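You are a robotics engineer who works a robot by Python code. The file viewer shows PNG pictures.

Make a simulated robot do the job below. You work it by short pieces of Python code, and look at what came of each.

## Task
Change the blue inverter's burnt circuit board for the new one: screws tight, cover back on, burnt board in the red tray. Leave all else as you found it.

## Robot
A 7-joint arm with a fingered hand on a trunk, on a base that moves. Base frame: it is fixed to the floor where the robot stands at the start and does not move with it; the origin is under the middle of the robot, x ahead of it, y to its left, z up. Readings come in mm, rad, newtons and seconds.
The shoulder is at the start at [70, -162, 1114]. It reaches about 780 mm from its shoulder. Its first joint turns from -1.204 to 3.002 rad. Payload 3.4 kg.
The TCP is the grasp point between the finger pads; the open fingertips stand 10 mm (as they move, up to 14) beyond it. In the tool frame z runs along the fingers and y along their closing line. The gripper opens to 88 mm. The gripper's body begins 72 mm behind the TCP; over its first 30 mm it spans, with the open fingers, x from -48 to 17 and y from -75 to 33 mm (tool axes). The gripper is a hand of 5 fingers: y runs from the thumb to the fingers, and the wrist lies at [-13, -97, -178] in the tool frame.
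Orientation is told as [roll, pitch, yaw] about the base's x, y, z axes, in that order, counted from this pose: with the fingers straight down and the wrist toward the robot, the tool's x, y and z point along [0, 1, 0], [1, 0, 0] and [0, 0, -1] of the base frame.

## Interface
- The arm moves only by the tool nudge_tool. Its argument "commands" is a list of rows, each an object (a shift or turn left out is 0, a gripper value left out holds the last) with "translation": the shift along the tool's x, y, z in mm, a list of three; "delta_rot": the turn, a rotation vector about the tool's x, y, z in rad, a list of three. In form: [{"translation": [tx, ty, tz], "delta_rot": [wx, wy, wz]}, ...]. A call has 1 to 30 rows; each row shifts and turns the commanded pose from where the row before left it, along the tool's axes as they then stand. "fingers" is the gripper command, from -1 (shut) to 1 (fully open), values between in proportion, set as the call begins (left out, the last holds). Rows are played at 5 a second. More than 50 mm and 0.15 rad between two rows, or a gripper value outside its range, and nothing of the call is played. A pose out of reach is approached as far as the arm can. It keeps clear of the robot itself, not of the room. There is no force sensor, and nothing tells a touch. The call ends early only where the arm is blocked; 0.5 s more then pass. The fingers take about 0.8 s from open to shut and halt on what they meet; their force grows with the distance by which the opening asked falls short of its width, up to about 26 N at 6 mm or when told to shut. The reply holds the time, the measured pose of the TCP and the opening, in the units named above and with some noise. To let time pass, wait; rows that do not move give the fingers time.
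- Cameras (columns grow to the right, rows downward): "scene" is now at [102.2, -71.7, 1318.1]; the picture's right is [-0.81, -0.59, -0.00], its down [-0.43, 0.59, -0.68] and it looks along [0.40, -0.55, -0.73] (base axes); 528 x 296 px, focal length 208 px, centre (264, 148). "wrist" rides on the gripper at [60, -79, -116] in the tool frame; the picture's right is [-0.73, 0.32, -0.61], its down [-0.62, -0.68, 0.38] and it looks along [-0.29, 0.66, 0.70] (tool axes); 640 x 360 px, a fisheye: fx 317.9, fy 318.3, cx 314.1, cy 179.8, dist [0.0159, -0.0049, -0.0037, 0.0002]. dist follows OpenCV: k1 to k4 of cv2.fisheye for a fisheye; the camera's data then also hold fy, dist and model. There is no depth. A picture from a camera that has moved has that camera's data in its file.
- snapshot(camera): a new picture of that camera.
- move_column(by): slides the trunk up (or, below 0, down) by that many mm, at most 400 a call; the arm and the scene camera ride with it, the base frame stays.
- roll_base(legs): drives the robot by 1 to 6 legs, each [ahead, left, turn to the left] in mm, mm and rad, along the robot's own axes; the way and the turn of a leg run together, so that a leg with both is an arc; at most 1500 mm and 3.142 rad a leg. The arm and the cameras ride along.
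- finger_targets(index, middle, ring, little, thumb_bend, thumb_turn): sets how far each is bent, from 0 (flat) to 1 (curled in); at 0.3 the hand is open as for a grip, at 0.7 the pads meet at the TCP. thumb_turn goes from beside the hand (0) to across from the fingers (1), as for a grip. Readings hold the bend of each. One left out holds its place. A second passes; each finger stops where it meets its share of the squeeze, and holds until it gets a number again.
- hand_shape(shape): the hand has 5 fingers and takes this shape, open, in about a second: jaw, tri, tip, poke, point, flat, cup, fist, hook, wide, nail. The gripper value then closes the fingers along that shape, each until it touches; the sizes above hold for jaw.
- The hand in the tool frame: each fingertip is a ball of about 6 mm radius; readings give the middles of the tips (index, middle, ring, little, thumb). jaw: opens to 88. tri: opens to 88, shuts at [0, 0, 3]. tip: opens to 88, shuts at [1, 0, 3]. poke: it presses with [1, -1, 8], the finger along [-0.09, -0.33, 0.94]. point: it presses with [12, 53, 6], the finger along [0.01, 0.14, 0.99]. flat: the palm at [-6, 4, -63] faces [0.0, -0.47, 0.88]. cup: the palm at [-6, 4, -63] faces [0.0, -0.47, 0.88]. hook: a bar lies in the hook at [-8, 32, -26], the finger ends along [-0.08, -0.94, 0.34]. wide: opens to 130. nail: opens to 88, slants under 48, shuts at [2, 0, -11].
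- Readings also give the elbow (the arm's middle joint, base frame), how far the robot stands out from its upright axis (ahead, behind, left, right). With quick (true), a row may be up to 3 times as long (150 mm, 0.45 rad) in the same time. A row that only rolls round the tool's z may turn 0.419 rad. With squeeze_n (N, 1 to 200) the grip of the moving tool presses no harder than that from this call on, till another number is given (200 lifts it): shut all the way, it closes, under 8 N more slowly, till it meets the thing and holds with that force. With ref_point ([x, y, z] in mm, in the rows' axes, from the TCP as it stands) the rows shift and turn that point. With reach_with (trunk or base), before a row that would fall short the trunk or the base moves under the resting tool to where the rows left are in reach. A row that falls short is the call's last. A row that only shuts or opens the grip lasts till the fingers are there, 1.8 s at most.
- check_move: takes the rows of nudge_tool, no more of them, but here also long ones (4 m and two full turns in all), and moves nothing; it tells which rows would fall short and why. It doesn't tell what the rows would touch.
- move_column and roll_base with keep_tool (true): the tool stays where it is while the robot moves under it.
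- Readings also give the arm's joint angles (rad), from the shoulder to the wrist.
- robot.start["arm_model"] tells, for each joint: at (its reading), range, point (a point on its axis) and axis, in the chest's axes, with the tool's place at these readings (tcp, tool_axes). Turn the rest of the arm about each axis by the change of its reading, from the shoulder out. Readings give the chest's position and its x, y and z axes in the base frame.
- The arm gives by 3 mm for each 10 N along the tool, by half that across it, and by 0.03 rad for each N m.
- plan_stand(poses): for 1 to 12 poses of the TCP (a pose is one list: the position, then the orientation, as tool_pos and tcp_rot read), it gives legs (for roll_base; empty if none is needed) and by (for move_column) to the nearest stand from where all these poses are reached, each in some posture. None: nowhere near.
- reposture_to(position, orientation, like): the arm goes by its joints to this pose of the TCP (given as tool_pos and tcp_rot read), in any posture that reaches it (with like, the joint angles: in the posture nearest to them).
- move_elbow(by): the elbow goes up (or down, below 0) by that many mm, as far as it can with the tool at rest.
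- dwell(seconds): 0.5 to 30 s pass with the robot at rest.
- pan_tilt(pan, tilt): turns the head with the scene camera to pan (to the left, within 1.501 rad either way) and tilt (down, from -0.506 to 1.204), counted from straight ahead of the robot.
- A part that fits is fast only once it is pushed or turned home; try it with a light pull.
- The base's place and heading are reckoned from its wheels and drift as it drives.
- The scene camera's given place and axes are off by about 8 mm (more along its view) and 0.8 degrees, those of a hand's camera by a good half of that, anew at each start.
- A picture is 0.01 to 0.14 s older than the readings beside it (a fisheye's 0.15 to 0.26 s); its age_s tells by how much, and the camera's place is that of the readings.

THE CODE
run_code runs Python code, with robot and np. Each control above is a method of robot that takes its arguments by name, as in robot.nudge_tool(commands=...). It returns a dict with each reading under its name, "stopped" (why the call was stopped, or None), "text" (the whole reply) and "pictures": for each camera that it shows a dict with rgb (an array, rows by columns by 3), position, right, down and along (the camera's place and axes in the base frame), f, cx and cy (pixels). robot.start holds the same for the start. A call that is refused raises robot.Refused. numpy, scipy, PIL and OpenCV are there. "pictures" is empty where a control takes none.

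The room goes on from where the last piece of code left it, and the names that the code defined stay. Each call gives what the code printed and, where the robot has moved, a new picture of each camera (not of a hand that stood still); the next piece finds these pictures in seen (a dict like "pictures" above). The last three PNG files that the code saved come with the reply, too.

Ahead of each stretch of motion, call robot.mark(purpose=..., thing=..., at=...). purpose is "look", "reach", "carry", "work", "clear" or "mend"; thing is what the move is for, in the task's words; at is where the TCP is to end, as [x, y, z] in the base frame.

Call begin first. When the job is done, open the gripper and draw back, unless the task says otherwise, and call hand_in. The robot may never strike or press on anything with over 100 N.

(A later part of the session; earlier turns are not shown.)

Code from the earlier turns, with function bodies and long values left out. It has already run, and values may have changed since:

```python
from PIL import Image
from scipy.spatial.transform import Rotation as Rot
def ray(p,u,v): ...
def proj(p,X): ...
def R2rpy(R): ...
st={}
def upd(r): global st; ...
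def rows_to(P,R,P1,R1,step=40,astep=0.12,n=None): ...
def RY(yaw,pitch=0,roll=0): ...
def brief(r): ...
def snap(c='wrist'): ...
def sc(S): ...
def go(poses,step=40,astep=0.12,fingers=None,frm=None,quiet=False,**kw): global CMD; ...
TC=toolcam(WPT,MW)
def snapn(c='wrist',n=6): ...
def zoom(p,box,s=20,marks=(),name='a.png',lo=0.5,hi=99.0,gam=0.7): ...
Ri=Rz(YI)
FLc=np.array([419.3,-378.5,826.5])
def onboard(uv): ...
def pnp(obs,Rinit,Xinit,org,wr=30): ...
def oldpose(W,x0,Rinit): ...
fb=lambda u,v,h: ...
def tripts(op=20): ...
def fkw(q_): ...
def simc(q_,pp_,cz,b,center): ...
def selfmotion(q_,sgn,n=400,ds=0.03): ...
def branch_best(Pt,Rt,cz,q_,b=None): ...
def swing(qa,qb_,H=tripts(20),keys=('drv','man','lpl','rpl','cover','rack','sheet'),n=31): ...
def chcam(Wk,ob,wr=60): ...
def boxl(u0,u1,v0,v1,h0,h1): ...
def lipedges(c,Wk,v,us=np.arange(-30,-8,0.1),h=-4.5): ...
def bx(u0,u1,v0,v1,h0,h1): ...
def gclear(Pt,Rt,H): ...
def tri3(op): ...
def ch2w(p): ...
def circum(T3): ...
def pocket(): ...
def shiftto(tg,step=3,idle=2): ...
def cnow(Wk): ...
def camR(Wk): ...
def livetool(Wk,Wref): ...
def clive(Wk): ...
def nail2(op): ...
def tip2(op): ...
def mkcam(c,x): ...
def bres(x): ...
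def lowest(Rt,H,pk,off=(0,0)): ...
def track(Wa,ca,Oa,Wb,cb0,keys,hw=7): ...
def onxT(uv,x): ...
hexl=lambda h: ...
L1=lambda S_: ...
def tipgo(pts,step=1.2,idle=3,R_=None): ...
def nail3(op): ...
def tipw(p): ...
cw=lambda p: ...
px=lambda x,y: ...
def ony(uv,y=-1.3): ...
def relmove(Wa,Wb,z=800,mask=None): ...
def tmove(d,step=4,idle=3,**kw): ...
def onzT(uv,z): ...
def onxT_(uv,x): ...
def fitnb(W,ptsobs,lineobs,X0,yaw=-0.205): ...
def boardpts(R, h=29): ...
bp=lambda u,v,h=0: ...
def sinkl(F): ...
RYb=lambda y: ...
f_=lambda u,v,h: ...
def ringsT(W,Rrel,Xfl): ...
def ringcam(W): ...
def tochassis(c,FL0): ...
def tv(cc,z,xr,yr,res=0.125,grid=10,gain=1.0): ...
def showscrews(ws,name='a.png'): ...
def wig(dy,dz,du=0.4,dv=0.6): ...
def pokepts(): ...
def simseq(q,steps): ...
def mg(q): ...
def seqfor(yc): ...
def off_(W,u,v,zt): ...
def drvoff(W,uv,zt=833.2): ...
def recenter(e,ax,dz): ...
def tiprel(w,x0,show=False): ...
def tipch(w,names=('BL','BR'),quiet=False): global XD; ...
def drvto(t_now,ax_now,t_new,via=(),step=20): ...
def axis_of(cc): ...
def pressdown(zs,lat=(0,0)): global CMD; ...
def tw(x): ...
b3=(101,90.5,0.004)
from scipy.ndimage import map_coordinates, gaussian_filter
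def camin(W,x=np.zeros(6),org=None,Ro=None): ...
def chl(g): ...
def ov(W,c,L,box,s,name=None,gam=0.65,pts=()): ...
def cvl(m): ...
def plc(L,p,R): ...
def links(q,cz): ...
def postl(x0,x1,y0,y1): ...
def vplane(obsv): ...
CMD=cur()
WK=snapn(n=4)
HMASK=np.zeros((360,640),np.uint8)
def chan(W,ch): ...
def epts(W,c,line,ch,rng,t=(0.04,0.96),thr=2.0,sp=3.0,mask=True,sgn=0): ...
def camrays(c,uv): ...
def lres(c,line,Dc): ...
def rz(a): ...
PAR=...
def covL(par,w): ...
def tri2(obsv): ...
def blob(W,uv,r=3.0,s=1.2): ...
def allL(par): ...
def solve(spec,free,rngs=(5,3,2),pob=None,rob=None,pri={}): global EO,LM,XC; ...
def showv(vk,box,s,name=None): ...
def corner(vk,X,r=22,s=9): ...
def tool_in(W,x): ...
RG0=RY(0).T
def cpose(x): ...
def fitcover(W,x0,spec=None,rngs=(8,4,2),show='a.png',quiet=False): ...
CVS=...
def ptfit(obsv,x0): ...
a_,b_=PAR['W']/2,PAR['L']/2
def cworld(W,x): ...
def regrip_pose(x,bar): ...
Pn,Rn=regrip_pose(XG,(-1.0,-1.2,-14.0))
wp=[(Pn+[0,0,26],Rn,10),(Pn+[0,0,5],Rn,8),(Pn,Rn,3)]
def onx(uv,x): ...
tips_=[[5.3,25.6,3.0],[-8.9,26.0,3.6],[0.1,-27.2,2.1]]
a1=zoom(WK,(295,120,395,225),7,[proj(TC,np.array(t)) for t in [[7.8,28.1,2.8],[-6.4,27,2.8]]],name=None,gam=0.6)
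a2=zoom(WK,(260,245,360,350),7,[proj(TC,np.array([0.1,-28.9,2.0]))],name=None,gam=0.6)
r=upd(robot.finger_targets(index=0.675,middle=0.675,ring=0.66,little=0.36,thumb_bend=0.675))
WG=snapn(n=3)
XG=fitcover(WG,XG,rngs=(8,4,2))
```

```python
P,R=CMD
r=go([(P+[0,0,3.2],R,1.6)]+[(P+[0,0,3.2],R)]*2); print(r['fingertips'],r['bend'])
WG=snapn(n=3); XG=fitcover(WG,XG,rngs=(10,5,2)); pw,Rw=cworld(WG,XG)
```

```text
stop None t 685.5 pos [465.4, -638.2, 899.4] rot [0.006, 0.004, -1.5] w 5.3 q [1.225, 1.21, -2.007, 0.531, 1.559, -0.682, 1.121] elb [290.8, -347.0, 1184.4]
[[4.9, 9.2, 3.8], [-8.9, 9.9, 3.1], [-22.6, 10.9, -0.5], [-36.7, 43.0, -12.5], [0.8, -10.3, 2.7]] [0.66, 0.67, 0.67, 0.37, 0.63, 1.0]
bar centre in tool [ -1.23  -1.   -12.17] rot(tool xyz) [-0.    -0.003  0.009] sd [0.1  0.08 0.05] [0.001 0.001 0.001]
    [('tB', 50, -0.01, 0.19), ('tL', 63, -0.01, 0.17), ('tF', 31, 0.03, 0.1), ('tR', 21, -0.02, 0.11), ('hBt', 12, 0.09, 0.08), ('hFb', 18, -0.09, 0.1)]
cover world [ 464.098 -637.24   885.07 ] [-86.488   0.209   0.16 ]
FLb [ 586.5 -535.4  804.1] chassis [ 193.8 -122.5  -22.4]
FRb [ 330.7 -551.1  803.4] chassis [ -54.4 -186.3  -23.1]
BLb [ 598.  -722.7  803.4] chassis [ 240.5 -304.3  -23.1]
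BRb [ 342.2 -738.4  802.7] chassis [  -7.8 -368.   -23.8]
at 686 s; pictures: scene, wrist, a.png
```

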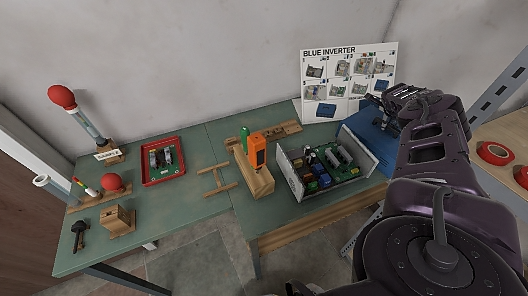

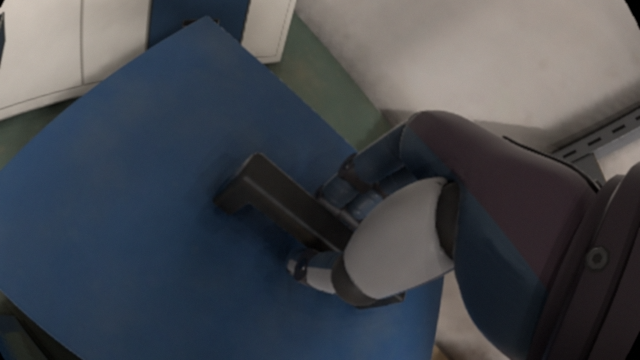

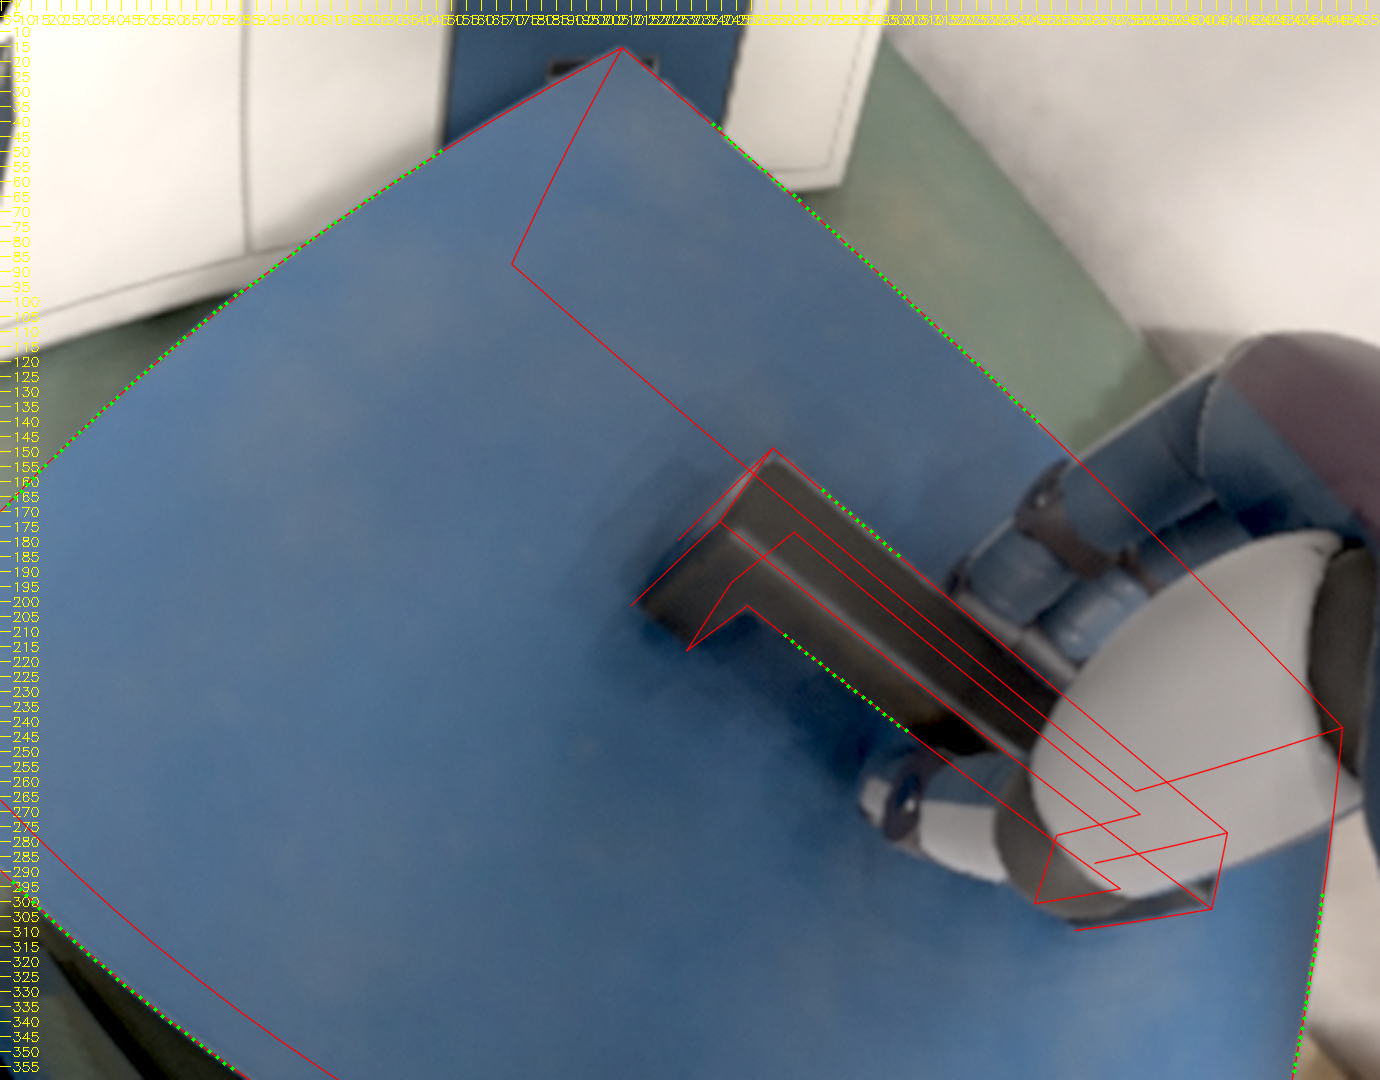

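```python
robot.mark(purpose="carry",thing="cover onto the inverter",at=[489,-369,912])
P,R=CMD
r=go([(P+[0,0,12],R,3)]+[(P+[0,0,12],R)]*4); print(r['fingertips'],r['bend'],r['time_s'])
for i in range(2):
    WG=snap('wrist'); XG=fitcover(WG,XG,rngs=(14,8,4,2),show='a.png' if i else None,quiet=not i)
pw,Rw=cworld(WG,XG)
```

```text
stop None t 687.2 pos [464.4, -639.2, 912.2] rot [0.006, 0.004, -1.5] w 5.7 q [1.293, 1.251, -2.016, 0.6, 1.487, -0.717, 1.154] elb [282.0, -356.0, 1194.7]
[[5.9, 10.2, 4.2], [-8.9, 9.9, 3.1], [-23.3, 9.5, -1.0], [-36.7, 43.0, -12.5], [0.8, -10.3, 2.7]] [0.65, 0.67, 0.67, 0.37, 0.62, 1.0] 687.2
bar centre in tool [ -0.54  -0.57 -12.4 ] rot(tool xyz) [ 0.027 -0.033  0.051] sd [0.11 0.08 0.05] [0.001 0.001 0.001]
bar centre in tool [ -0.53  -0.58 -12.41] rot(tool xyz) [ 0.027 -0.033  0.051] sd [0.11 0.08 0.05] [0.001 0.001 0.001]
    [('tB', 51, -0.01, 0.32), ('tL', 63, 0.01, 0.19), ('tF', 37, 0.04, 0.15), ('tR', 22, -0.03, 0.17), ('hBt', 13, 0.08, 0.1), ('hFb', 18, -0.1, 0.19)]
cover world [ 462.996 -637.917  898.132] [-88.888   1.755  -1.62 ]
FLb [ 586.9 -539.1  815.8] chassis [ 194.9 -126.1  -10.7]
FRb [ 330.8 -544.3  823. ] chassis [ -55.6 -179.5   -3.5]
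BLb [ 590.5 -726.6  810. ] chassis [ 233.9 -309.5  -16.5]
BRb [ 334.4 -731.8  817.2] chassis [ -16.7 -363.    -9.3]
at 687 s; pictures: scene, wrist, a.png
```

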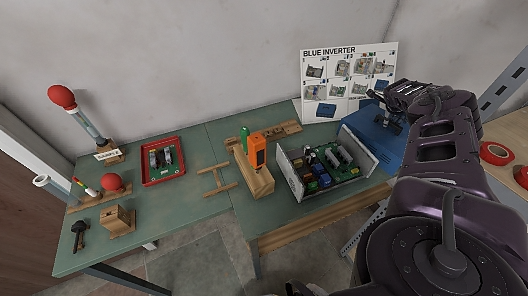

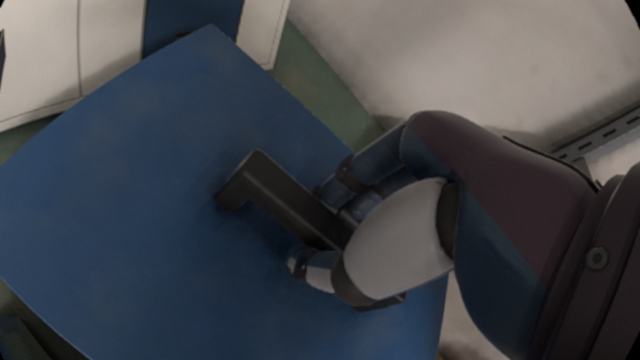

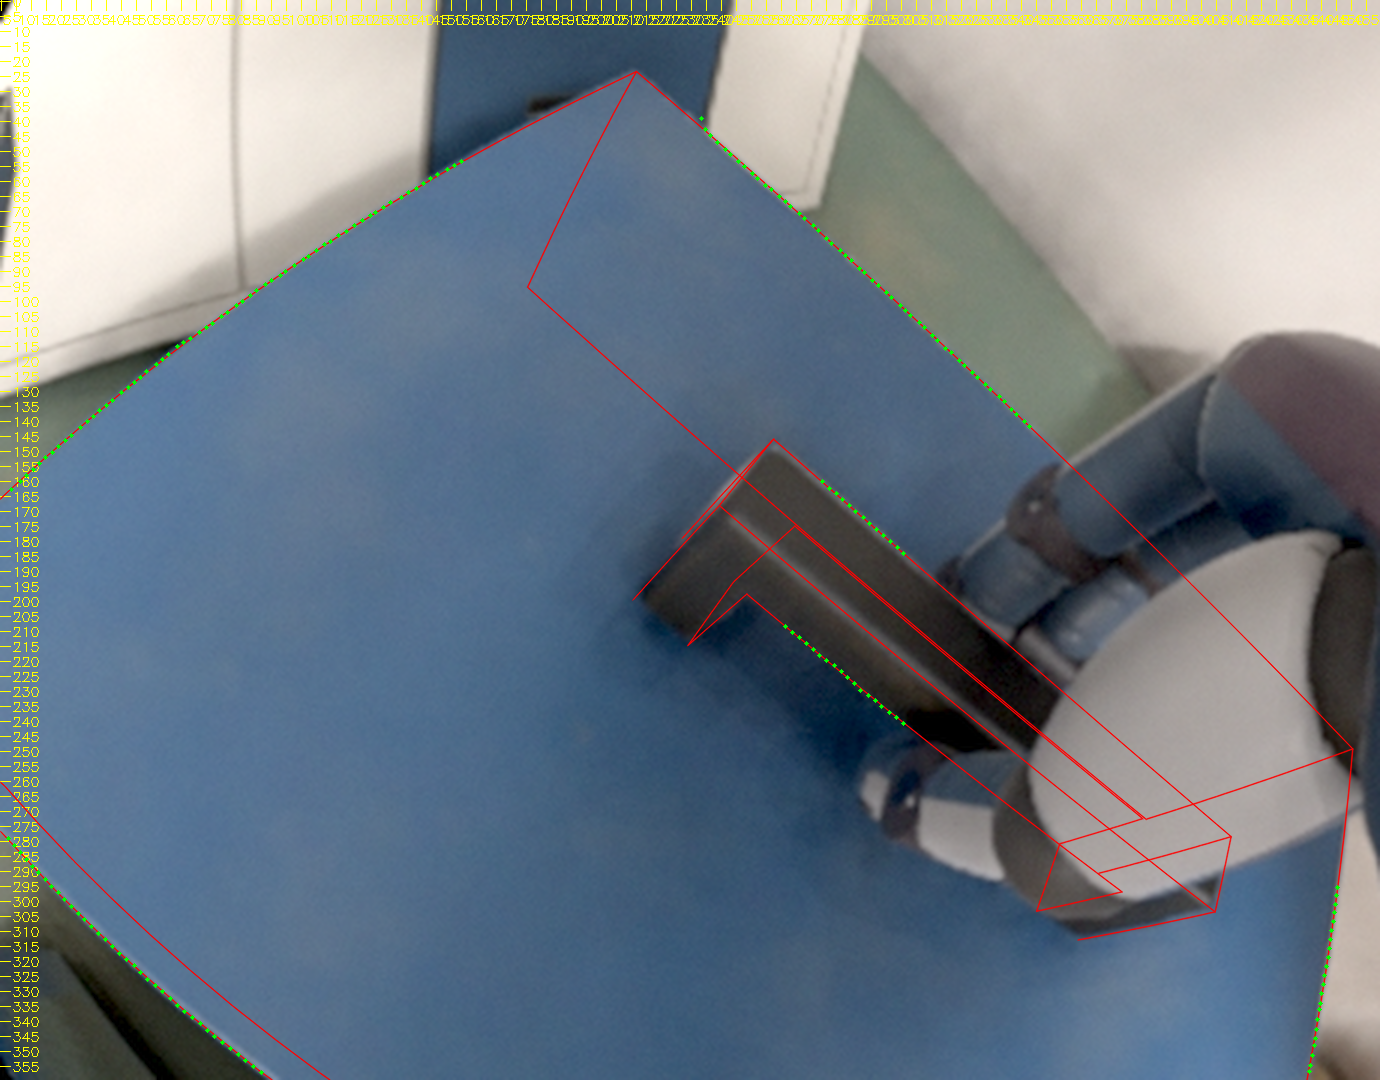

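```python
P,R=CMD; X0_=XG.copy()
r=go([(P+[0,0,6],R,6),(P+[0,0,46],R,10),(P+[0,0,50],R,4),(P+[0,0,50],R)]); print(r['fingertips'],r['bend'],r['time_s'])
WG=snap('wrist'); XG=fitcover(WG,XG,rngs=(14,8,4,2),show='a.png')
if np.abs(XG[3:]-X0_[3:]).max()<0.04 and np.abs(XG[:3]-X0_[:3]).max()<2.5:
    P,R=CMD
    r=go([(P+[0,0,6],R,6),(P+[0,0,56],R,10),(P+[0,0,61],R,5),(P+[0,0,61],R),(P+[0,0,61],R)]); print(r['fingertips'],r['bend'],r['time_s'])
    WG=snap('wrist'); XG=fitcover(WG,XG,rngs=(14,8,4,2),show='a.png')
pw,Rw=cworld(WG,XG)
```

```text
stop None t 689.6 pos [464.3, -636.4, 961.7] rot [0.006, 0.002, -1.5] w 5.7 q [1.552, 1.347, -2.096, 0.761, 1.34, -0.841, 1.189] elb [266.0, -364.9, 1224.6]
[[5.9, 10.2, 4.2], [-8.9, 9.9, 3.1], [-23.3, 9.5, -1.0], [-36.7, 43.0, -12.5], [0.8, -10.3, 2.7]] [0.65, 0.67, 0.67, 0.37, 0.62, 1.0] 689.6
bar centre in tool [ -0.56  -0.5  -12.37] rot(tool xyz) [ 0.035 -0.035  0.049] sd [0.11 0.08 0.05] [0.001 0.001 0.001]
    [('tB', 54, -0.06, 0.12), ('tL', 63, -0.02, 0.21), ('tF', 35, -0.02, 0.18), ('tR', 22, 0.03, 0.14), ('hBt', 13, 0.22, 0.16), ('hFb', 18, -0.16, 0.26)]
stop None t 691.8 pos [463.2, -637.9, 1023.2] rot [-0.005, 0.001, -1.501] w 5.7 q [1.754, 1.419, -2.005, 0.853, 1.173, -1.052, 1.119] elb [245.0, -369.4, 1241.1]
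[[5.9, 10.2, 4.2], [-8.9, 9.9, 3.1], [-23.3, 9.5, -1.0], [-36.7, 43.0, -12.5], [0.8, -10.3, 2.7]] [0.65, 0.67, 0.67, 0.37, 0.62, 1.0] 691.8
bar centre in tool [ -0.58  -0.54 -12.3 ] rot(tool xyz) [ 0.033 -0.029  0.059] sd [0.11 0.08 0.05] [0.001 0.001 0.001]
    [('tB', 53, -0.08, 0.11), ('tL', 60, -0.05, 0.28), ('tF', 36, 0.1, 0.21), ('tR', 22, -0.0, 0.13), ('hBt', 13, 0.22, 0.12), ('hFb', 18, -0.2, 0.15)]
cover world [ 461.723 -636.544 1009.035] [-89.414   1.895  -1.983]
FLb [ 586.  -538.6  926.1] chassis [ 193.9 -125.8   99.6]
FRb [ 329.9 -541.6  935. ] chassis [ -57.  -177.   108.5]
BLb [ 587.9 -726.2  919.9] chassis [ 231.2 -309.6   93.4]
BRb [ 331.8 -729.1  928.8] chassis [ -19.7 -360.8  102.3]
at 692 s; pictures: scene, wrist, a.png
```

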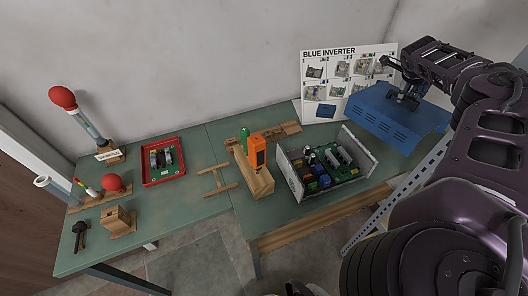

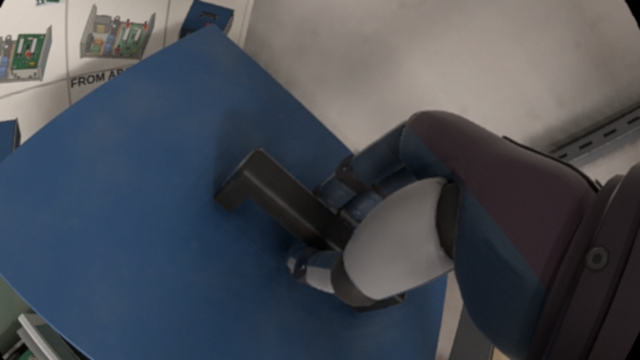

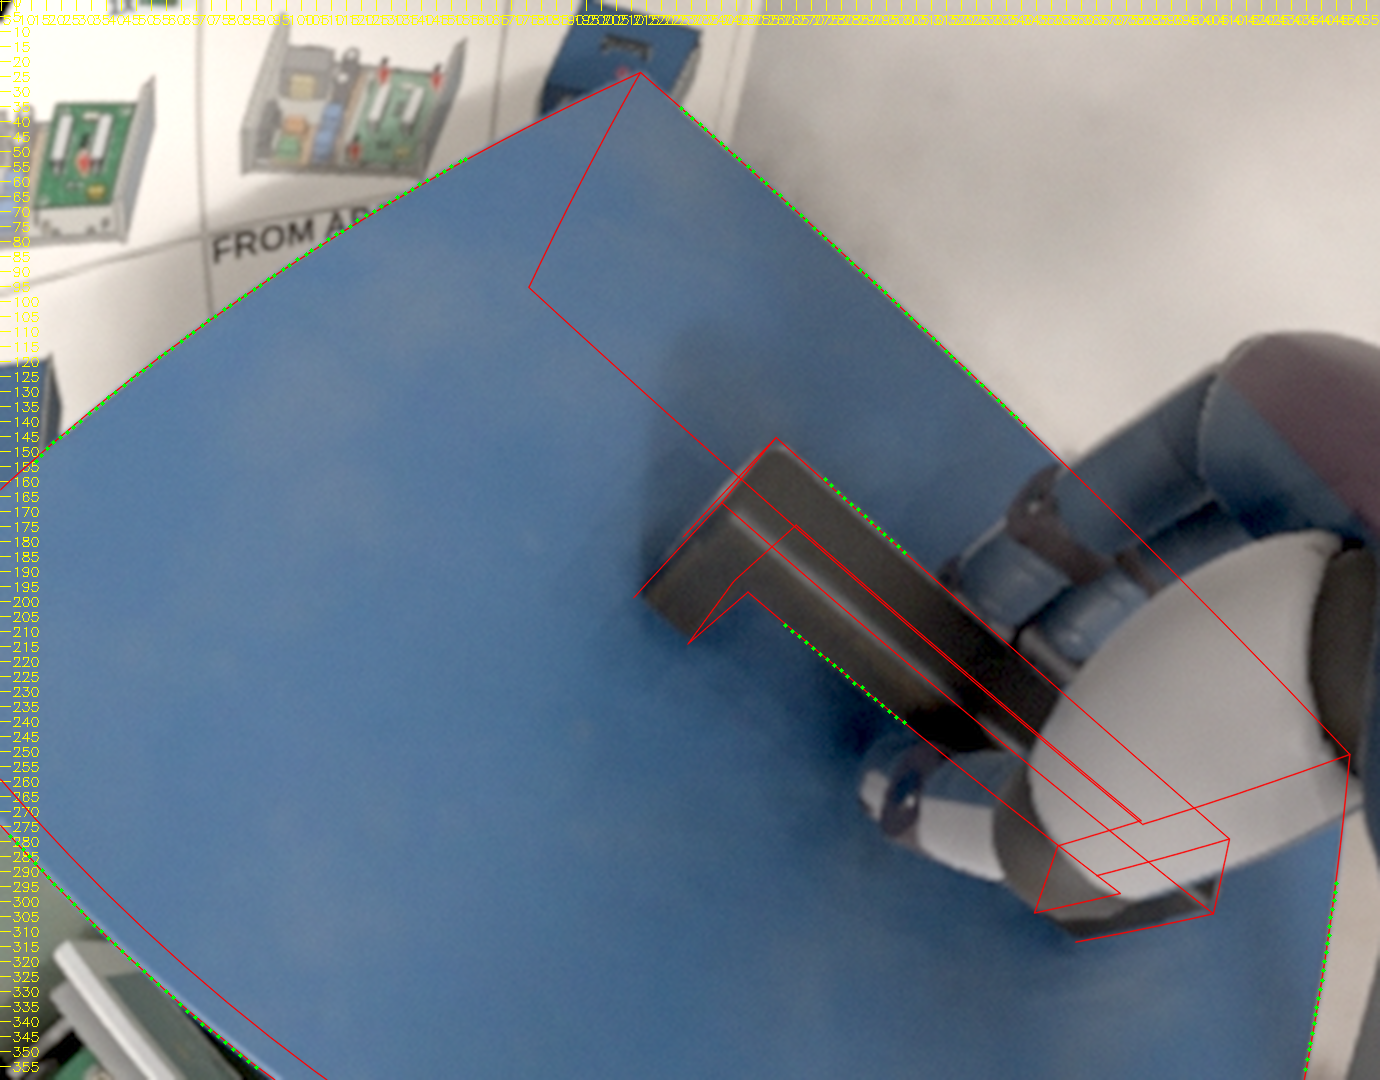

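```python
from scipy.interpolate import CubicSpline
def hand_for(pw,Rw,x):
    p,Rc=cpose(x); R=Rw@Rc.T; return pw-R@p,R
def ch2w(p,R): return FLc+Ri@np.array(p,float),Ri@R
TH=0.035
Rfit=lambda th,yaw=-0.002,roll=0.:Rot.from_euler('ZYX',[yaw,th,roll]).as_matrix()
UT,VT,HT=67.6,22.0,69.8
pT,RT_=ch2w((UT+82*TH+1.5,VT,172),Rfit(TH))
P0c,R0c=CMD; p,Rc=cpose(XG); pS=P0c+R0c@p; eS=Rot.from_matrix(R0c@Rc).as_euler('ZYX'); eT=Rot.from_matrix(RT_).as_euler('ZYX')
kn=np.array([np.r_[pS,eS],np.r_[490,-570,1009,np.radians(-78),0.034,-0.02],np.r_[502,-480,1008,np.radians(-50),0.034,-0.005],np.r_[pT,eT]])
cs_=CubicSpline([0,0.27,0.6,1],kn,bc_type='natural'); n=24; ts=np.linspace(0,1,n+1)[1:]; ts=0.55*(0.5-0.5*np.cos(np.pi*ts))+0.45*ts
wp=[]; mn=[1e9]*4
for t in ts:
    k=cs_(t); Rw=Rot.from_euler('ZYX',k[3:]).as_matrix(); wp.append(hand_for(k[:3],Rw,XG))
    pts=np.concatenate([np.linspace(l[0],l[1],15) for kk,l in plc(cvl(PAR),k[:3],Rw).items()])
    mn[0]=min(mn[0],np.linalg.norm(pts[:,:2]-[297,-548],axis=1).min()); mn[1]=min(mn[1],(-(0.924*(pts[:,0]-715)-0.383*(pts[:,1]+466))+0.58*(pts[:,2]-803)).min())
    mn[2]=min(mn[2],np.linalg.norm(pts[:,:2]-[558,-146],axis=1).min()-29); mn[3]=min(mn[3],pts[:,2].min())
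print('post, sheet, driver, lowest',np.round(mn,1)); print(wp[-1][0],R2rpy(wp[-1][1]))
q=np.array(st['joint angles']); czn=st['chest position'][2]
qs,me=simc(q,wp,czn,b3,0.0); print(me,[mg(x) for x in qs[::3]])
d=[]
for x in qs:
    Lk=links(x,czn); segs=np.concatenate([np.linspace(Lk[i],Lk[i+1],10) for i in range(6)]); d.append(np.linalg.norm(segs[:,:2]-[297,-548],axis=1).min().round())
print(d)
WPC=wp
P,R=CMD; rows=[]
for w in wp: rows+=rows_to(P,R,w[0],w[1],45,0.14); P,R=w
print(len(rows),robot.check_move(commands=rows)['text'])
```

```text
post, sheet, driver, lowest [ 36.9  80.2  75.6 913.6]
[ 495.689 -369.803 1012.704] [ 0.03   0.001 -0.134]
0.0014410050883616654 [np.float64(0.39), np.float64(0.35), np.float64(0.32), np.float64(0.33), np.float64(0.39), np.float64(0.47), np.float64(0.53), np.float64(0.57)]
[np.float64(92.0), np.float64(94.0), np.float64(96.0), np.float64(98.0), np.float64(101.0), np.float64(105.0), np.float64(108.0), np.float64(112.0), np.float64(115.0), np.float64(119.0), np.float64(122.0), np.float64(126.0), np.float64(130.0), np.float64(134.0), np.float64(137.0), np.float64(141.0), np.float64(144.0), np.float64(148.0), np.float64(150.0), np.float64(153.0), np.float64(155.0), np.float64(157.0), np.float64(159.0), np.float64(160.0)]
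24 every row is in reach
fingertips at the last pose, as now bent (base frame): [[507.0, -365.0, 1010.0], [505.0, -379.0, 1010.0], [503.0, -393.0, 1014.0], [534.0, -411.0, 1025.0], [486.0, -367.0, 1011.0]]
at 692 s; pictures: scene, wrist
```

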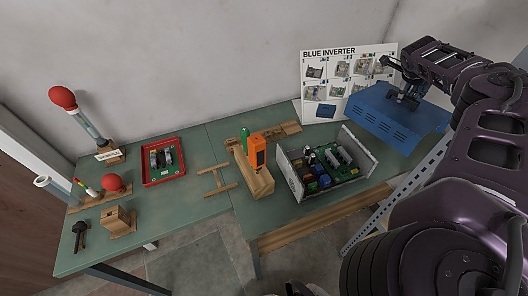

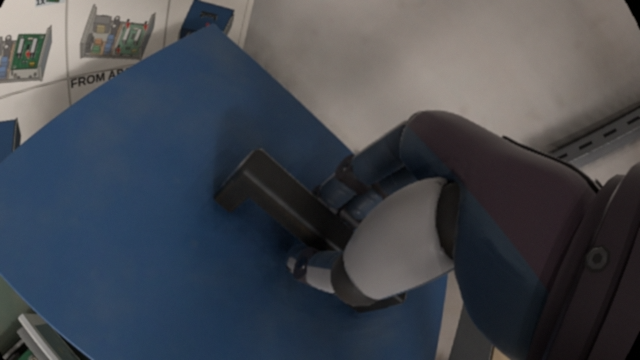

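```python
wp=[(w[0]+[0,0,4*t],w[1]) for w,t in zip(WPC,ts)]
r=go(wp+[wp[-1]]*4,step=45,astep=0.14); print(r['fingertips'],r['bend'],r['time_s'])
WH=snapn(n=4); SH=snapn('scene',n=8)
XG=fitcover(WH,XG,rngs=(14,8,4,2),show='a.png'); pw,Rw=cworld(WH,XG)
Lc={k:FLc+v@Ri.T for k,v in chl(PAR).items()}
L_=plc(cvl(PAR),pw,Rw); L_.update(Lc)
ov(SH,sc(SH),L_,(265,85,405,210),9,'b.png')
```

```text
stop None t 698.1 pos [496.5, -369.8, 1016.7] rot [0.037, 0.004, -0.137] w 9.2 q [1.84, 1.782, -1.941, 1.897, 1.306, -0.864, 0.354] elb [138.3, -380.0, 1219.9]
[[3.4, 12.2, 3.4], [-9.6, 8.1, 4.0], [-21.8, 10.1, -0.7], [-36.7, 43.0, -12.5], [-0.9, -11.9, 2.9]] [0.65, 0.68, 0.67, 0.37, 0.66, 1.0] 698.1
bar centre in tool [ -6.43  -3.66 -14.01] rot(tool xyz) [ 0.033 -0.042  0.023] sd [0.29 0.17 0.17] [0.005 0.003 0.002]
    [('tL', 65, -0.0, 0.13), ('tF', 15, 0.03, 0.5), ('tR', 8, 0.05, 1.25), ('hBt', 8, -0.21, 0.38), ('hFb', 15, 0.56, 0.91)]
cover world [ 490.996 -376.169 1003.992] [-9.128  2.114 -0.309]
FLb [ 415.7 -234.7  925.1] chassis [-30.7 140.5  98.6]
FRb [ 375.1 -487.8  926.5] chassis [ -22.8 -115.7  100. ]
BLb [ 600.8 -264.5  918.2] chassis [156.7 146.3  91.7]
BRb [ 560.2 -517.5  919.6] chassis [ 164.6 -109.9   93.1]
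at 698 s; pictures: scene, wrist, a.png, b.png
```

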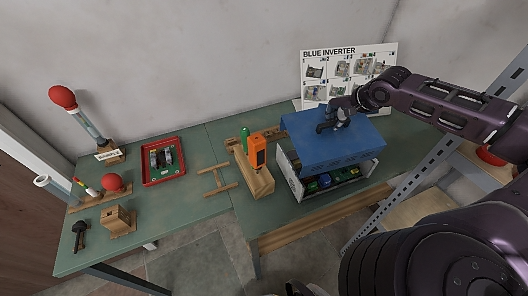

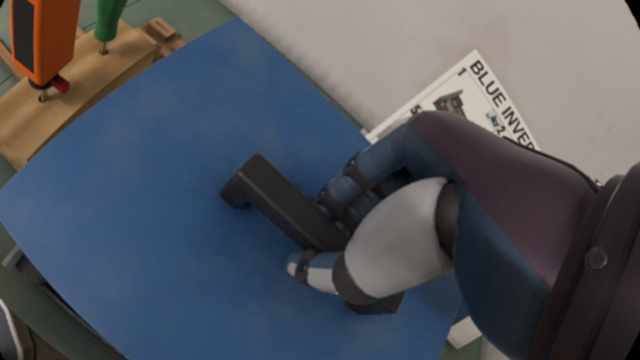

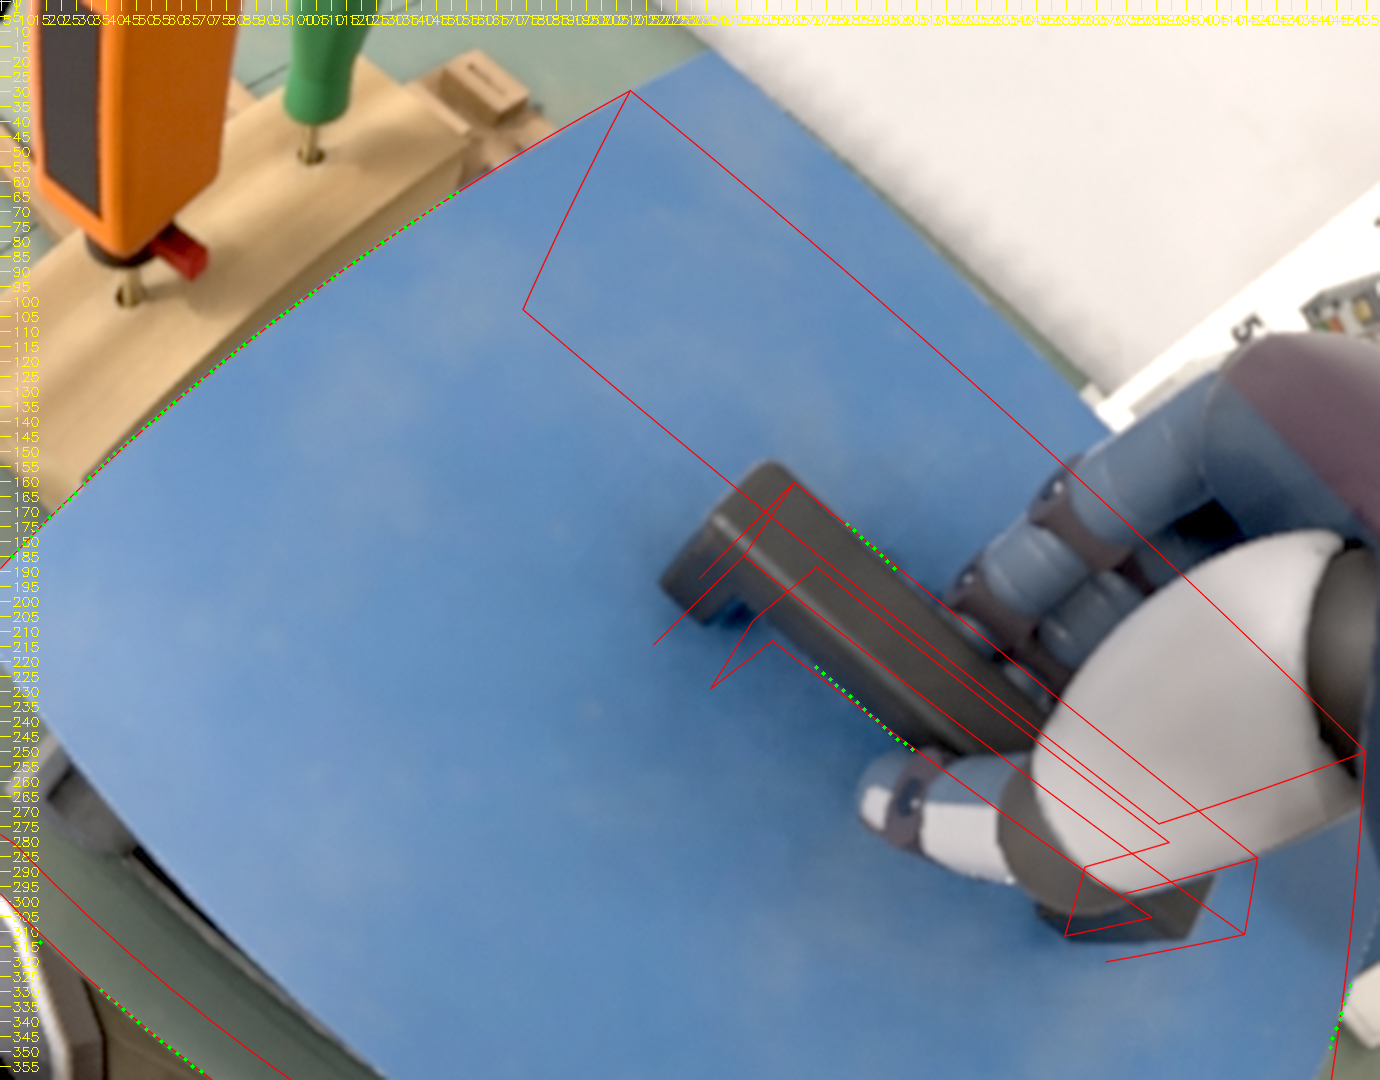

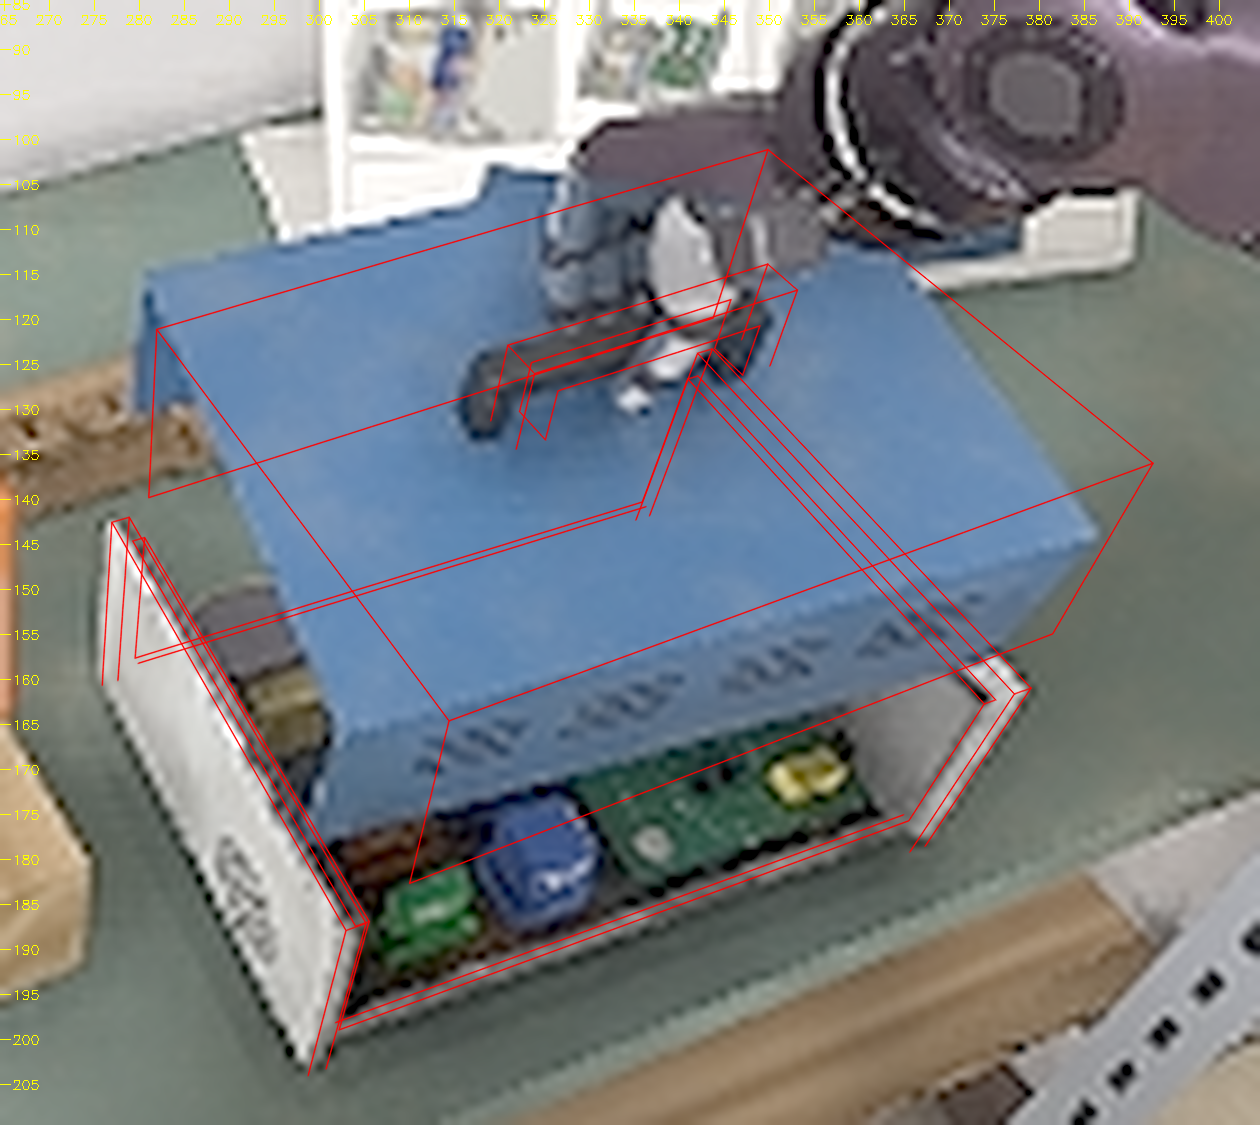

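```python
WH=snapn(n=4)
x=ptfit([((a_,b_,0),(237,17)),((-a_,b_,0),(-3,213)),((7,48,32),(257,152)),((-7,48,0),(219,193)),((-7,-48,32),(396,314)),((-7,38,0),(234,208))],[0,0,14,-0.2,0,0.1])
XG=fitcover(WH,x,rngs=(10,5,3,2)); pw,Rw=cworld(WH,XG)
L_=plc(cvl(PAR),pw,Rw); L_.update(Lc)
ov(SH,sc(SH),L_,(265,85,405,210),9,'b.png')
r=robot.snapshot(camera='wrist'); print(r['text'])
```

```text
[-0.3 -1.8 -0.3 -2.8 -3.1  0.6  1.5  3.7  0.7 -2.5  1.7  2. ]
bar centre in tool [-0.21 -1.66 -8.59] rot(tool xyz) [-0.165 -0.085  0.128] sd [0.12 0.07 0.05] [0.001 0.001 0.001]
    [('tB', 51, 0.02, 0.23), ('tL', 73, -0.04, 0.15), ('tF', 61, 0.02, 0.1), ('tR', 13, 0.08, 0.57), ('hBt', 14, -0.17, 0.12), ('hFb', 18, 0.1, 0.11)]
cover world [ 498.659 -372.2    999.152] [-15.173  -9.257  -2.212]
FLb [ 455.4 -231.1  898.6] chassis [  7.6 151.6  72.1]
FRb [ 386.8 -477.8  908.4] chassis [ -13.1 -103.7   81.9]
BLb [ 634.2 -279.5  928.8] chassis [192.3 137.8 102.3]
BRb [ 565.6 -526.3  938.5] chassis [ 171.6 -117.5  112. ]
taken
at 698 s; pictures: a.png, b.png
```

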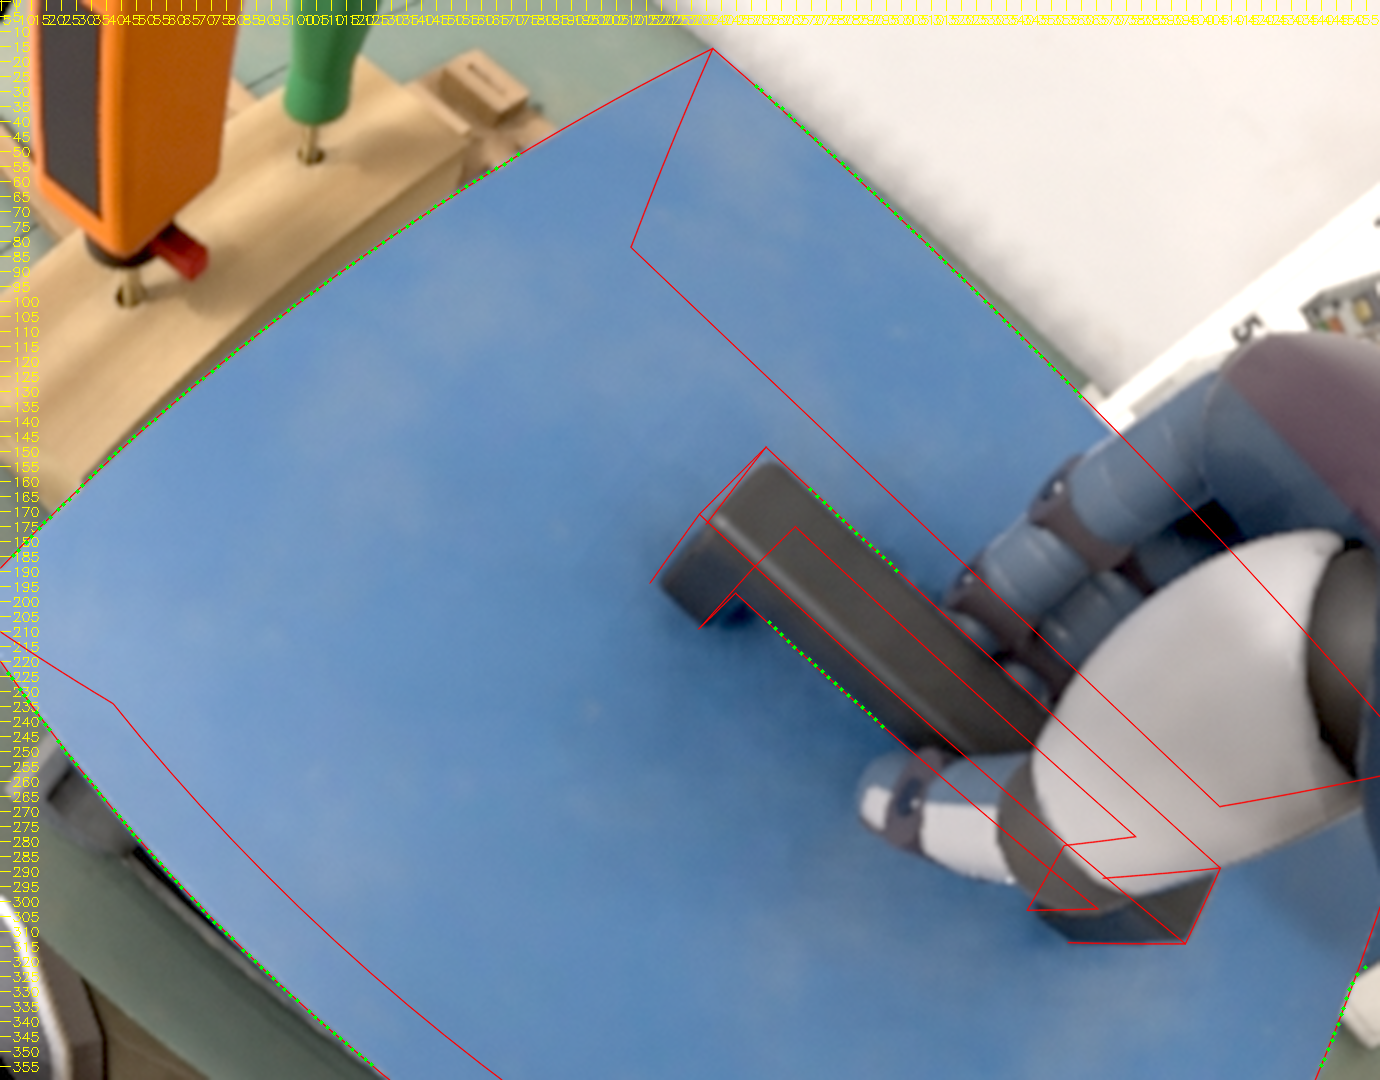

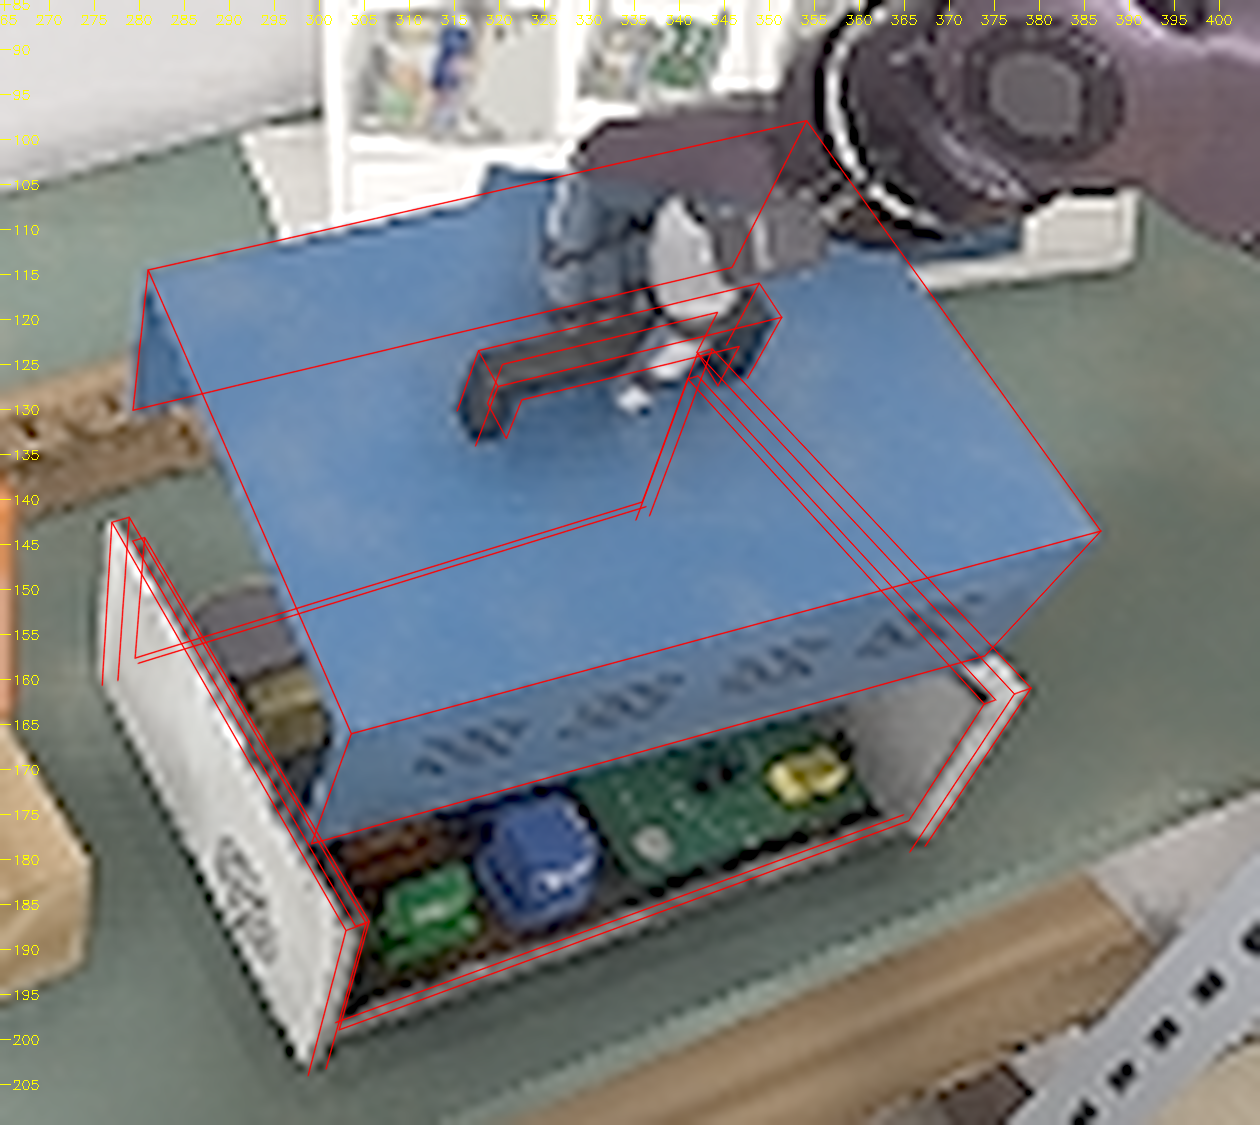

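```python
robot.mark(purpose="mend",thing="cover",at=[496,-372,1028])
P,R=CMD; Pn=P+Ri@np.array([0,-2,0])+[0,0,12]
r=go([(Pn,R,3)]+[(Pn,R)]*4); print(r['fingertips'],r['bend'],r['time_s'])
def refit(W,x0,show='a.png'):
    """coarse search over the three in-grip turns, then the edge fit"""
    im=chan(W,'blue'); gy,gx=np.gradient(gaussian_filter(im,2.0)); G_=np.hypot(gx,gy)*(1-HMASK); L0=cvl(PAR)
    pts=np.concatenate([np.linspace(L0[l][0]+t[0]*(L0[l][1]-L0[l][0]),L0[l][0]+t[1]*(L0[l][1]-L0[l][0]),14) for l,ch,t in CVS]); wt=np.repeat([1,1,1,1,.7,.7],14)
    p,Rc=cpose(x0); bar=p+Rc@[0,0,26.5]; best=(-1,None)
    g=np.arange(-0.24,0.241,0.02); Ws_=np.array(np.meshgrid(g,g[4:-4],g[2:-2])).reshape(3,-1).T+x0[3:]
    Rs_=Rot.from_rotvec(Ws_).as_matrix()@RG0; X=np.einsum('nij,kj->nki',Rs_,pts-[0,0,26.5])+bar
    uv=proj(TC,X.reshape(-1,3)); v=map_coordinates(G_,[uv[:,1],uv[:,0]],order=1,mode='constant').reshape(len(Ws_),-1)
    i=(np.minimum(v,8)*wt).sum(1).argmax(); x=np.r_[bar-Rs_[i]@[0,0,26.5],Ws_[i]]
    return fitcover(W,x,rngs=(10,5,3,2),show=show)
WH=snap('wrist'); WH2=snap('wrist'); XG=refit(WH,XG,None); XG=fitcover(WH2,XG,rngs=(6,3,2)); pw,Rw=cworld(WH2,XG)
```

```text
stop None t 700.0 pos [495.7, -370.7, 1029.4] rot [0.037, 0.004, -0.137] w 9.2 q [1.847, 1.785, -1.904, 1.899, 1.328, -0.906, 0.339] elb [138.3, -380.0, 1219.9]
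[[3.4, 12.2, 3.4], [-9.6, 8.1, 4.0], [-21.8, 10.1, -0.7], [-36.7, 43.0, -12.5], [-0.9, -11.9, 2.9]] [0.65, 0.68, 0.67, 0.37, 0.66, 1.0] 700.0
bar centre in tool [-0.28 -1.6  -8.49] rot(tool xyz) [-0.171 -0.075  0.146] sd [0.12 0.07 0.05] [0.001 0.001 0.001]
    [('tB', 50, -0.07, 0.19), ('tL', 74, -0.03, 0.25), ('tF', 63, 0.04, 0.14), ('tR', 14, 0.04, 0.52), ('hBt', 14, -0.0, 0.14), ('hFb', 18, 0.03, 0.13)]
bar centre in tool [-0.26 -1.58 -8.51] rot(tool xyz) [-0.171 -0.075  0.145] sd [0.12 0.07 0.05] [0.001 0.001 0.001]
    [('tB', 50, -0.06, 0.19), ('tL', 74, -0.01, 0.25), ('tF', 63, 0.03, 0.14), ('tR', 14, 0.05, 0.54), ('hBt', 14, 0.02, 0.14), ('hFb', 18, 0.01, 0.09)]
cover world [ 498.109 -372.972 1011.777] [-16.254  -9.557  -1.534]
FLb [ 458.1 -230.2  912.3] chassis [ 10.1 153.   85.8]
FRb [ 385.3 -475.8  919. ] chassis [ -15.  -102.    92.5]
BLb [ 635.7 -281.9  943.4] chassis [194.3 135.7 116.9]
BRb [ 562.9 -527.6  950.2] chassis [ 169.2 -119.3  123.7]
at 700 s; pictures: scene, wrist, a.png
```

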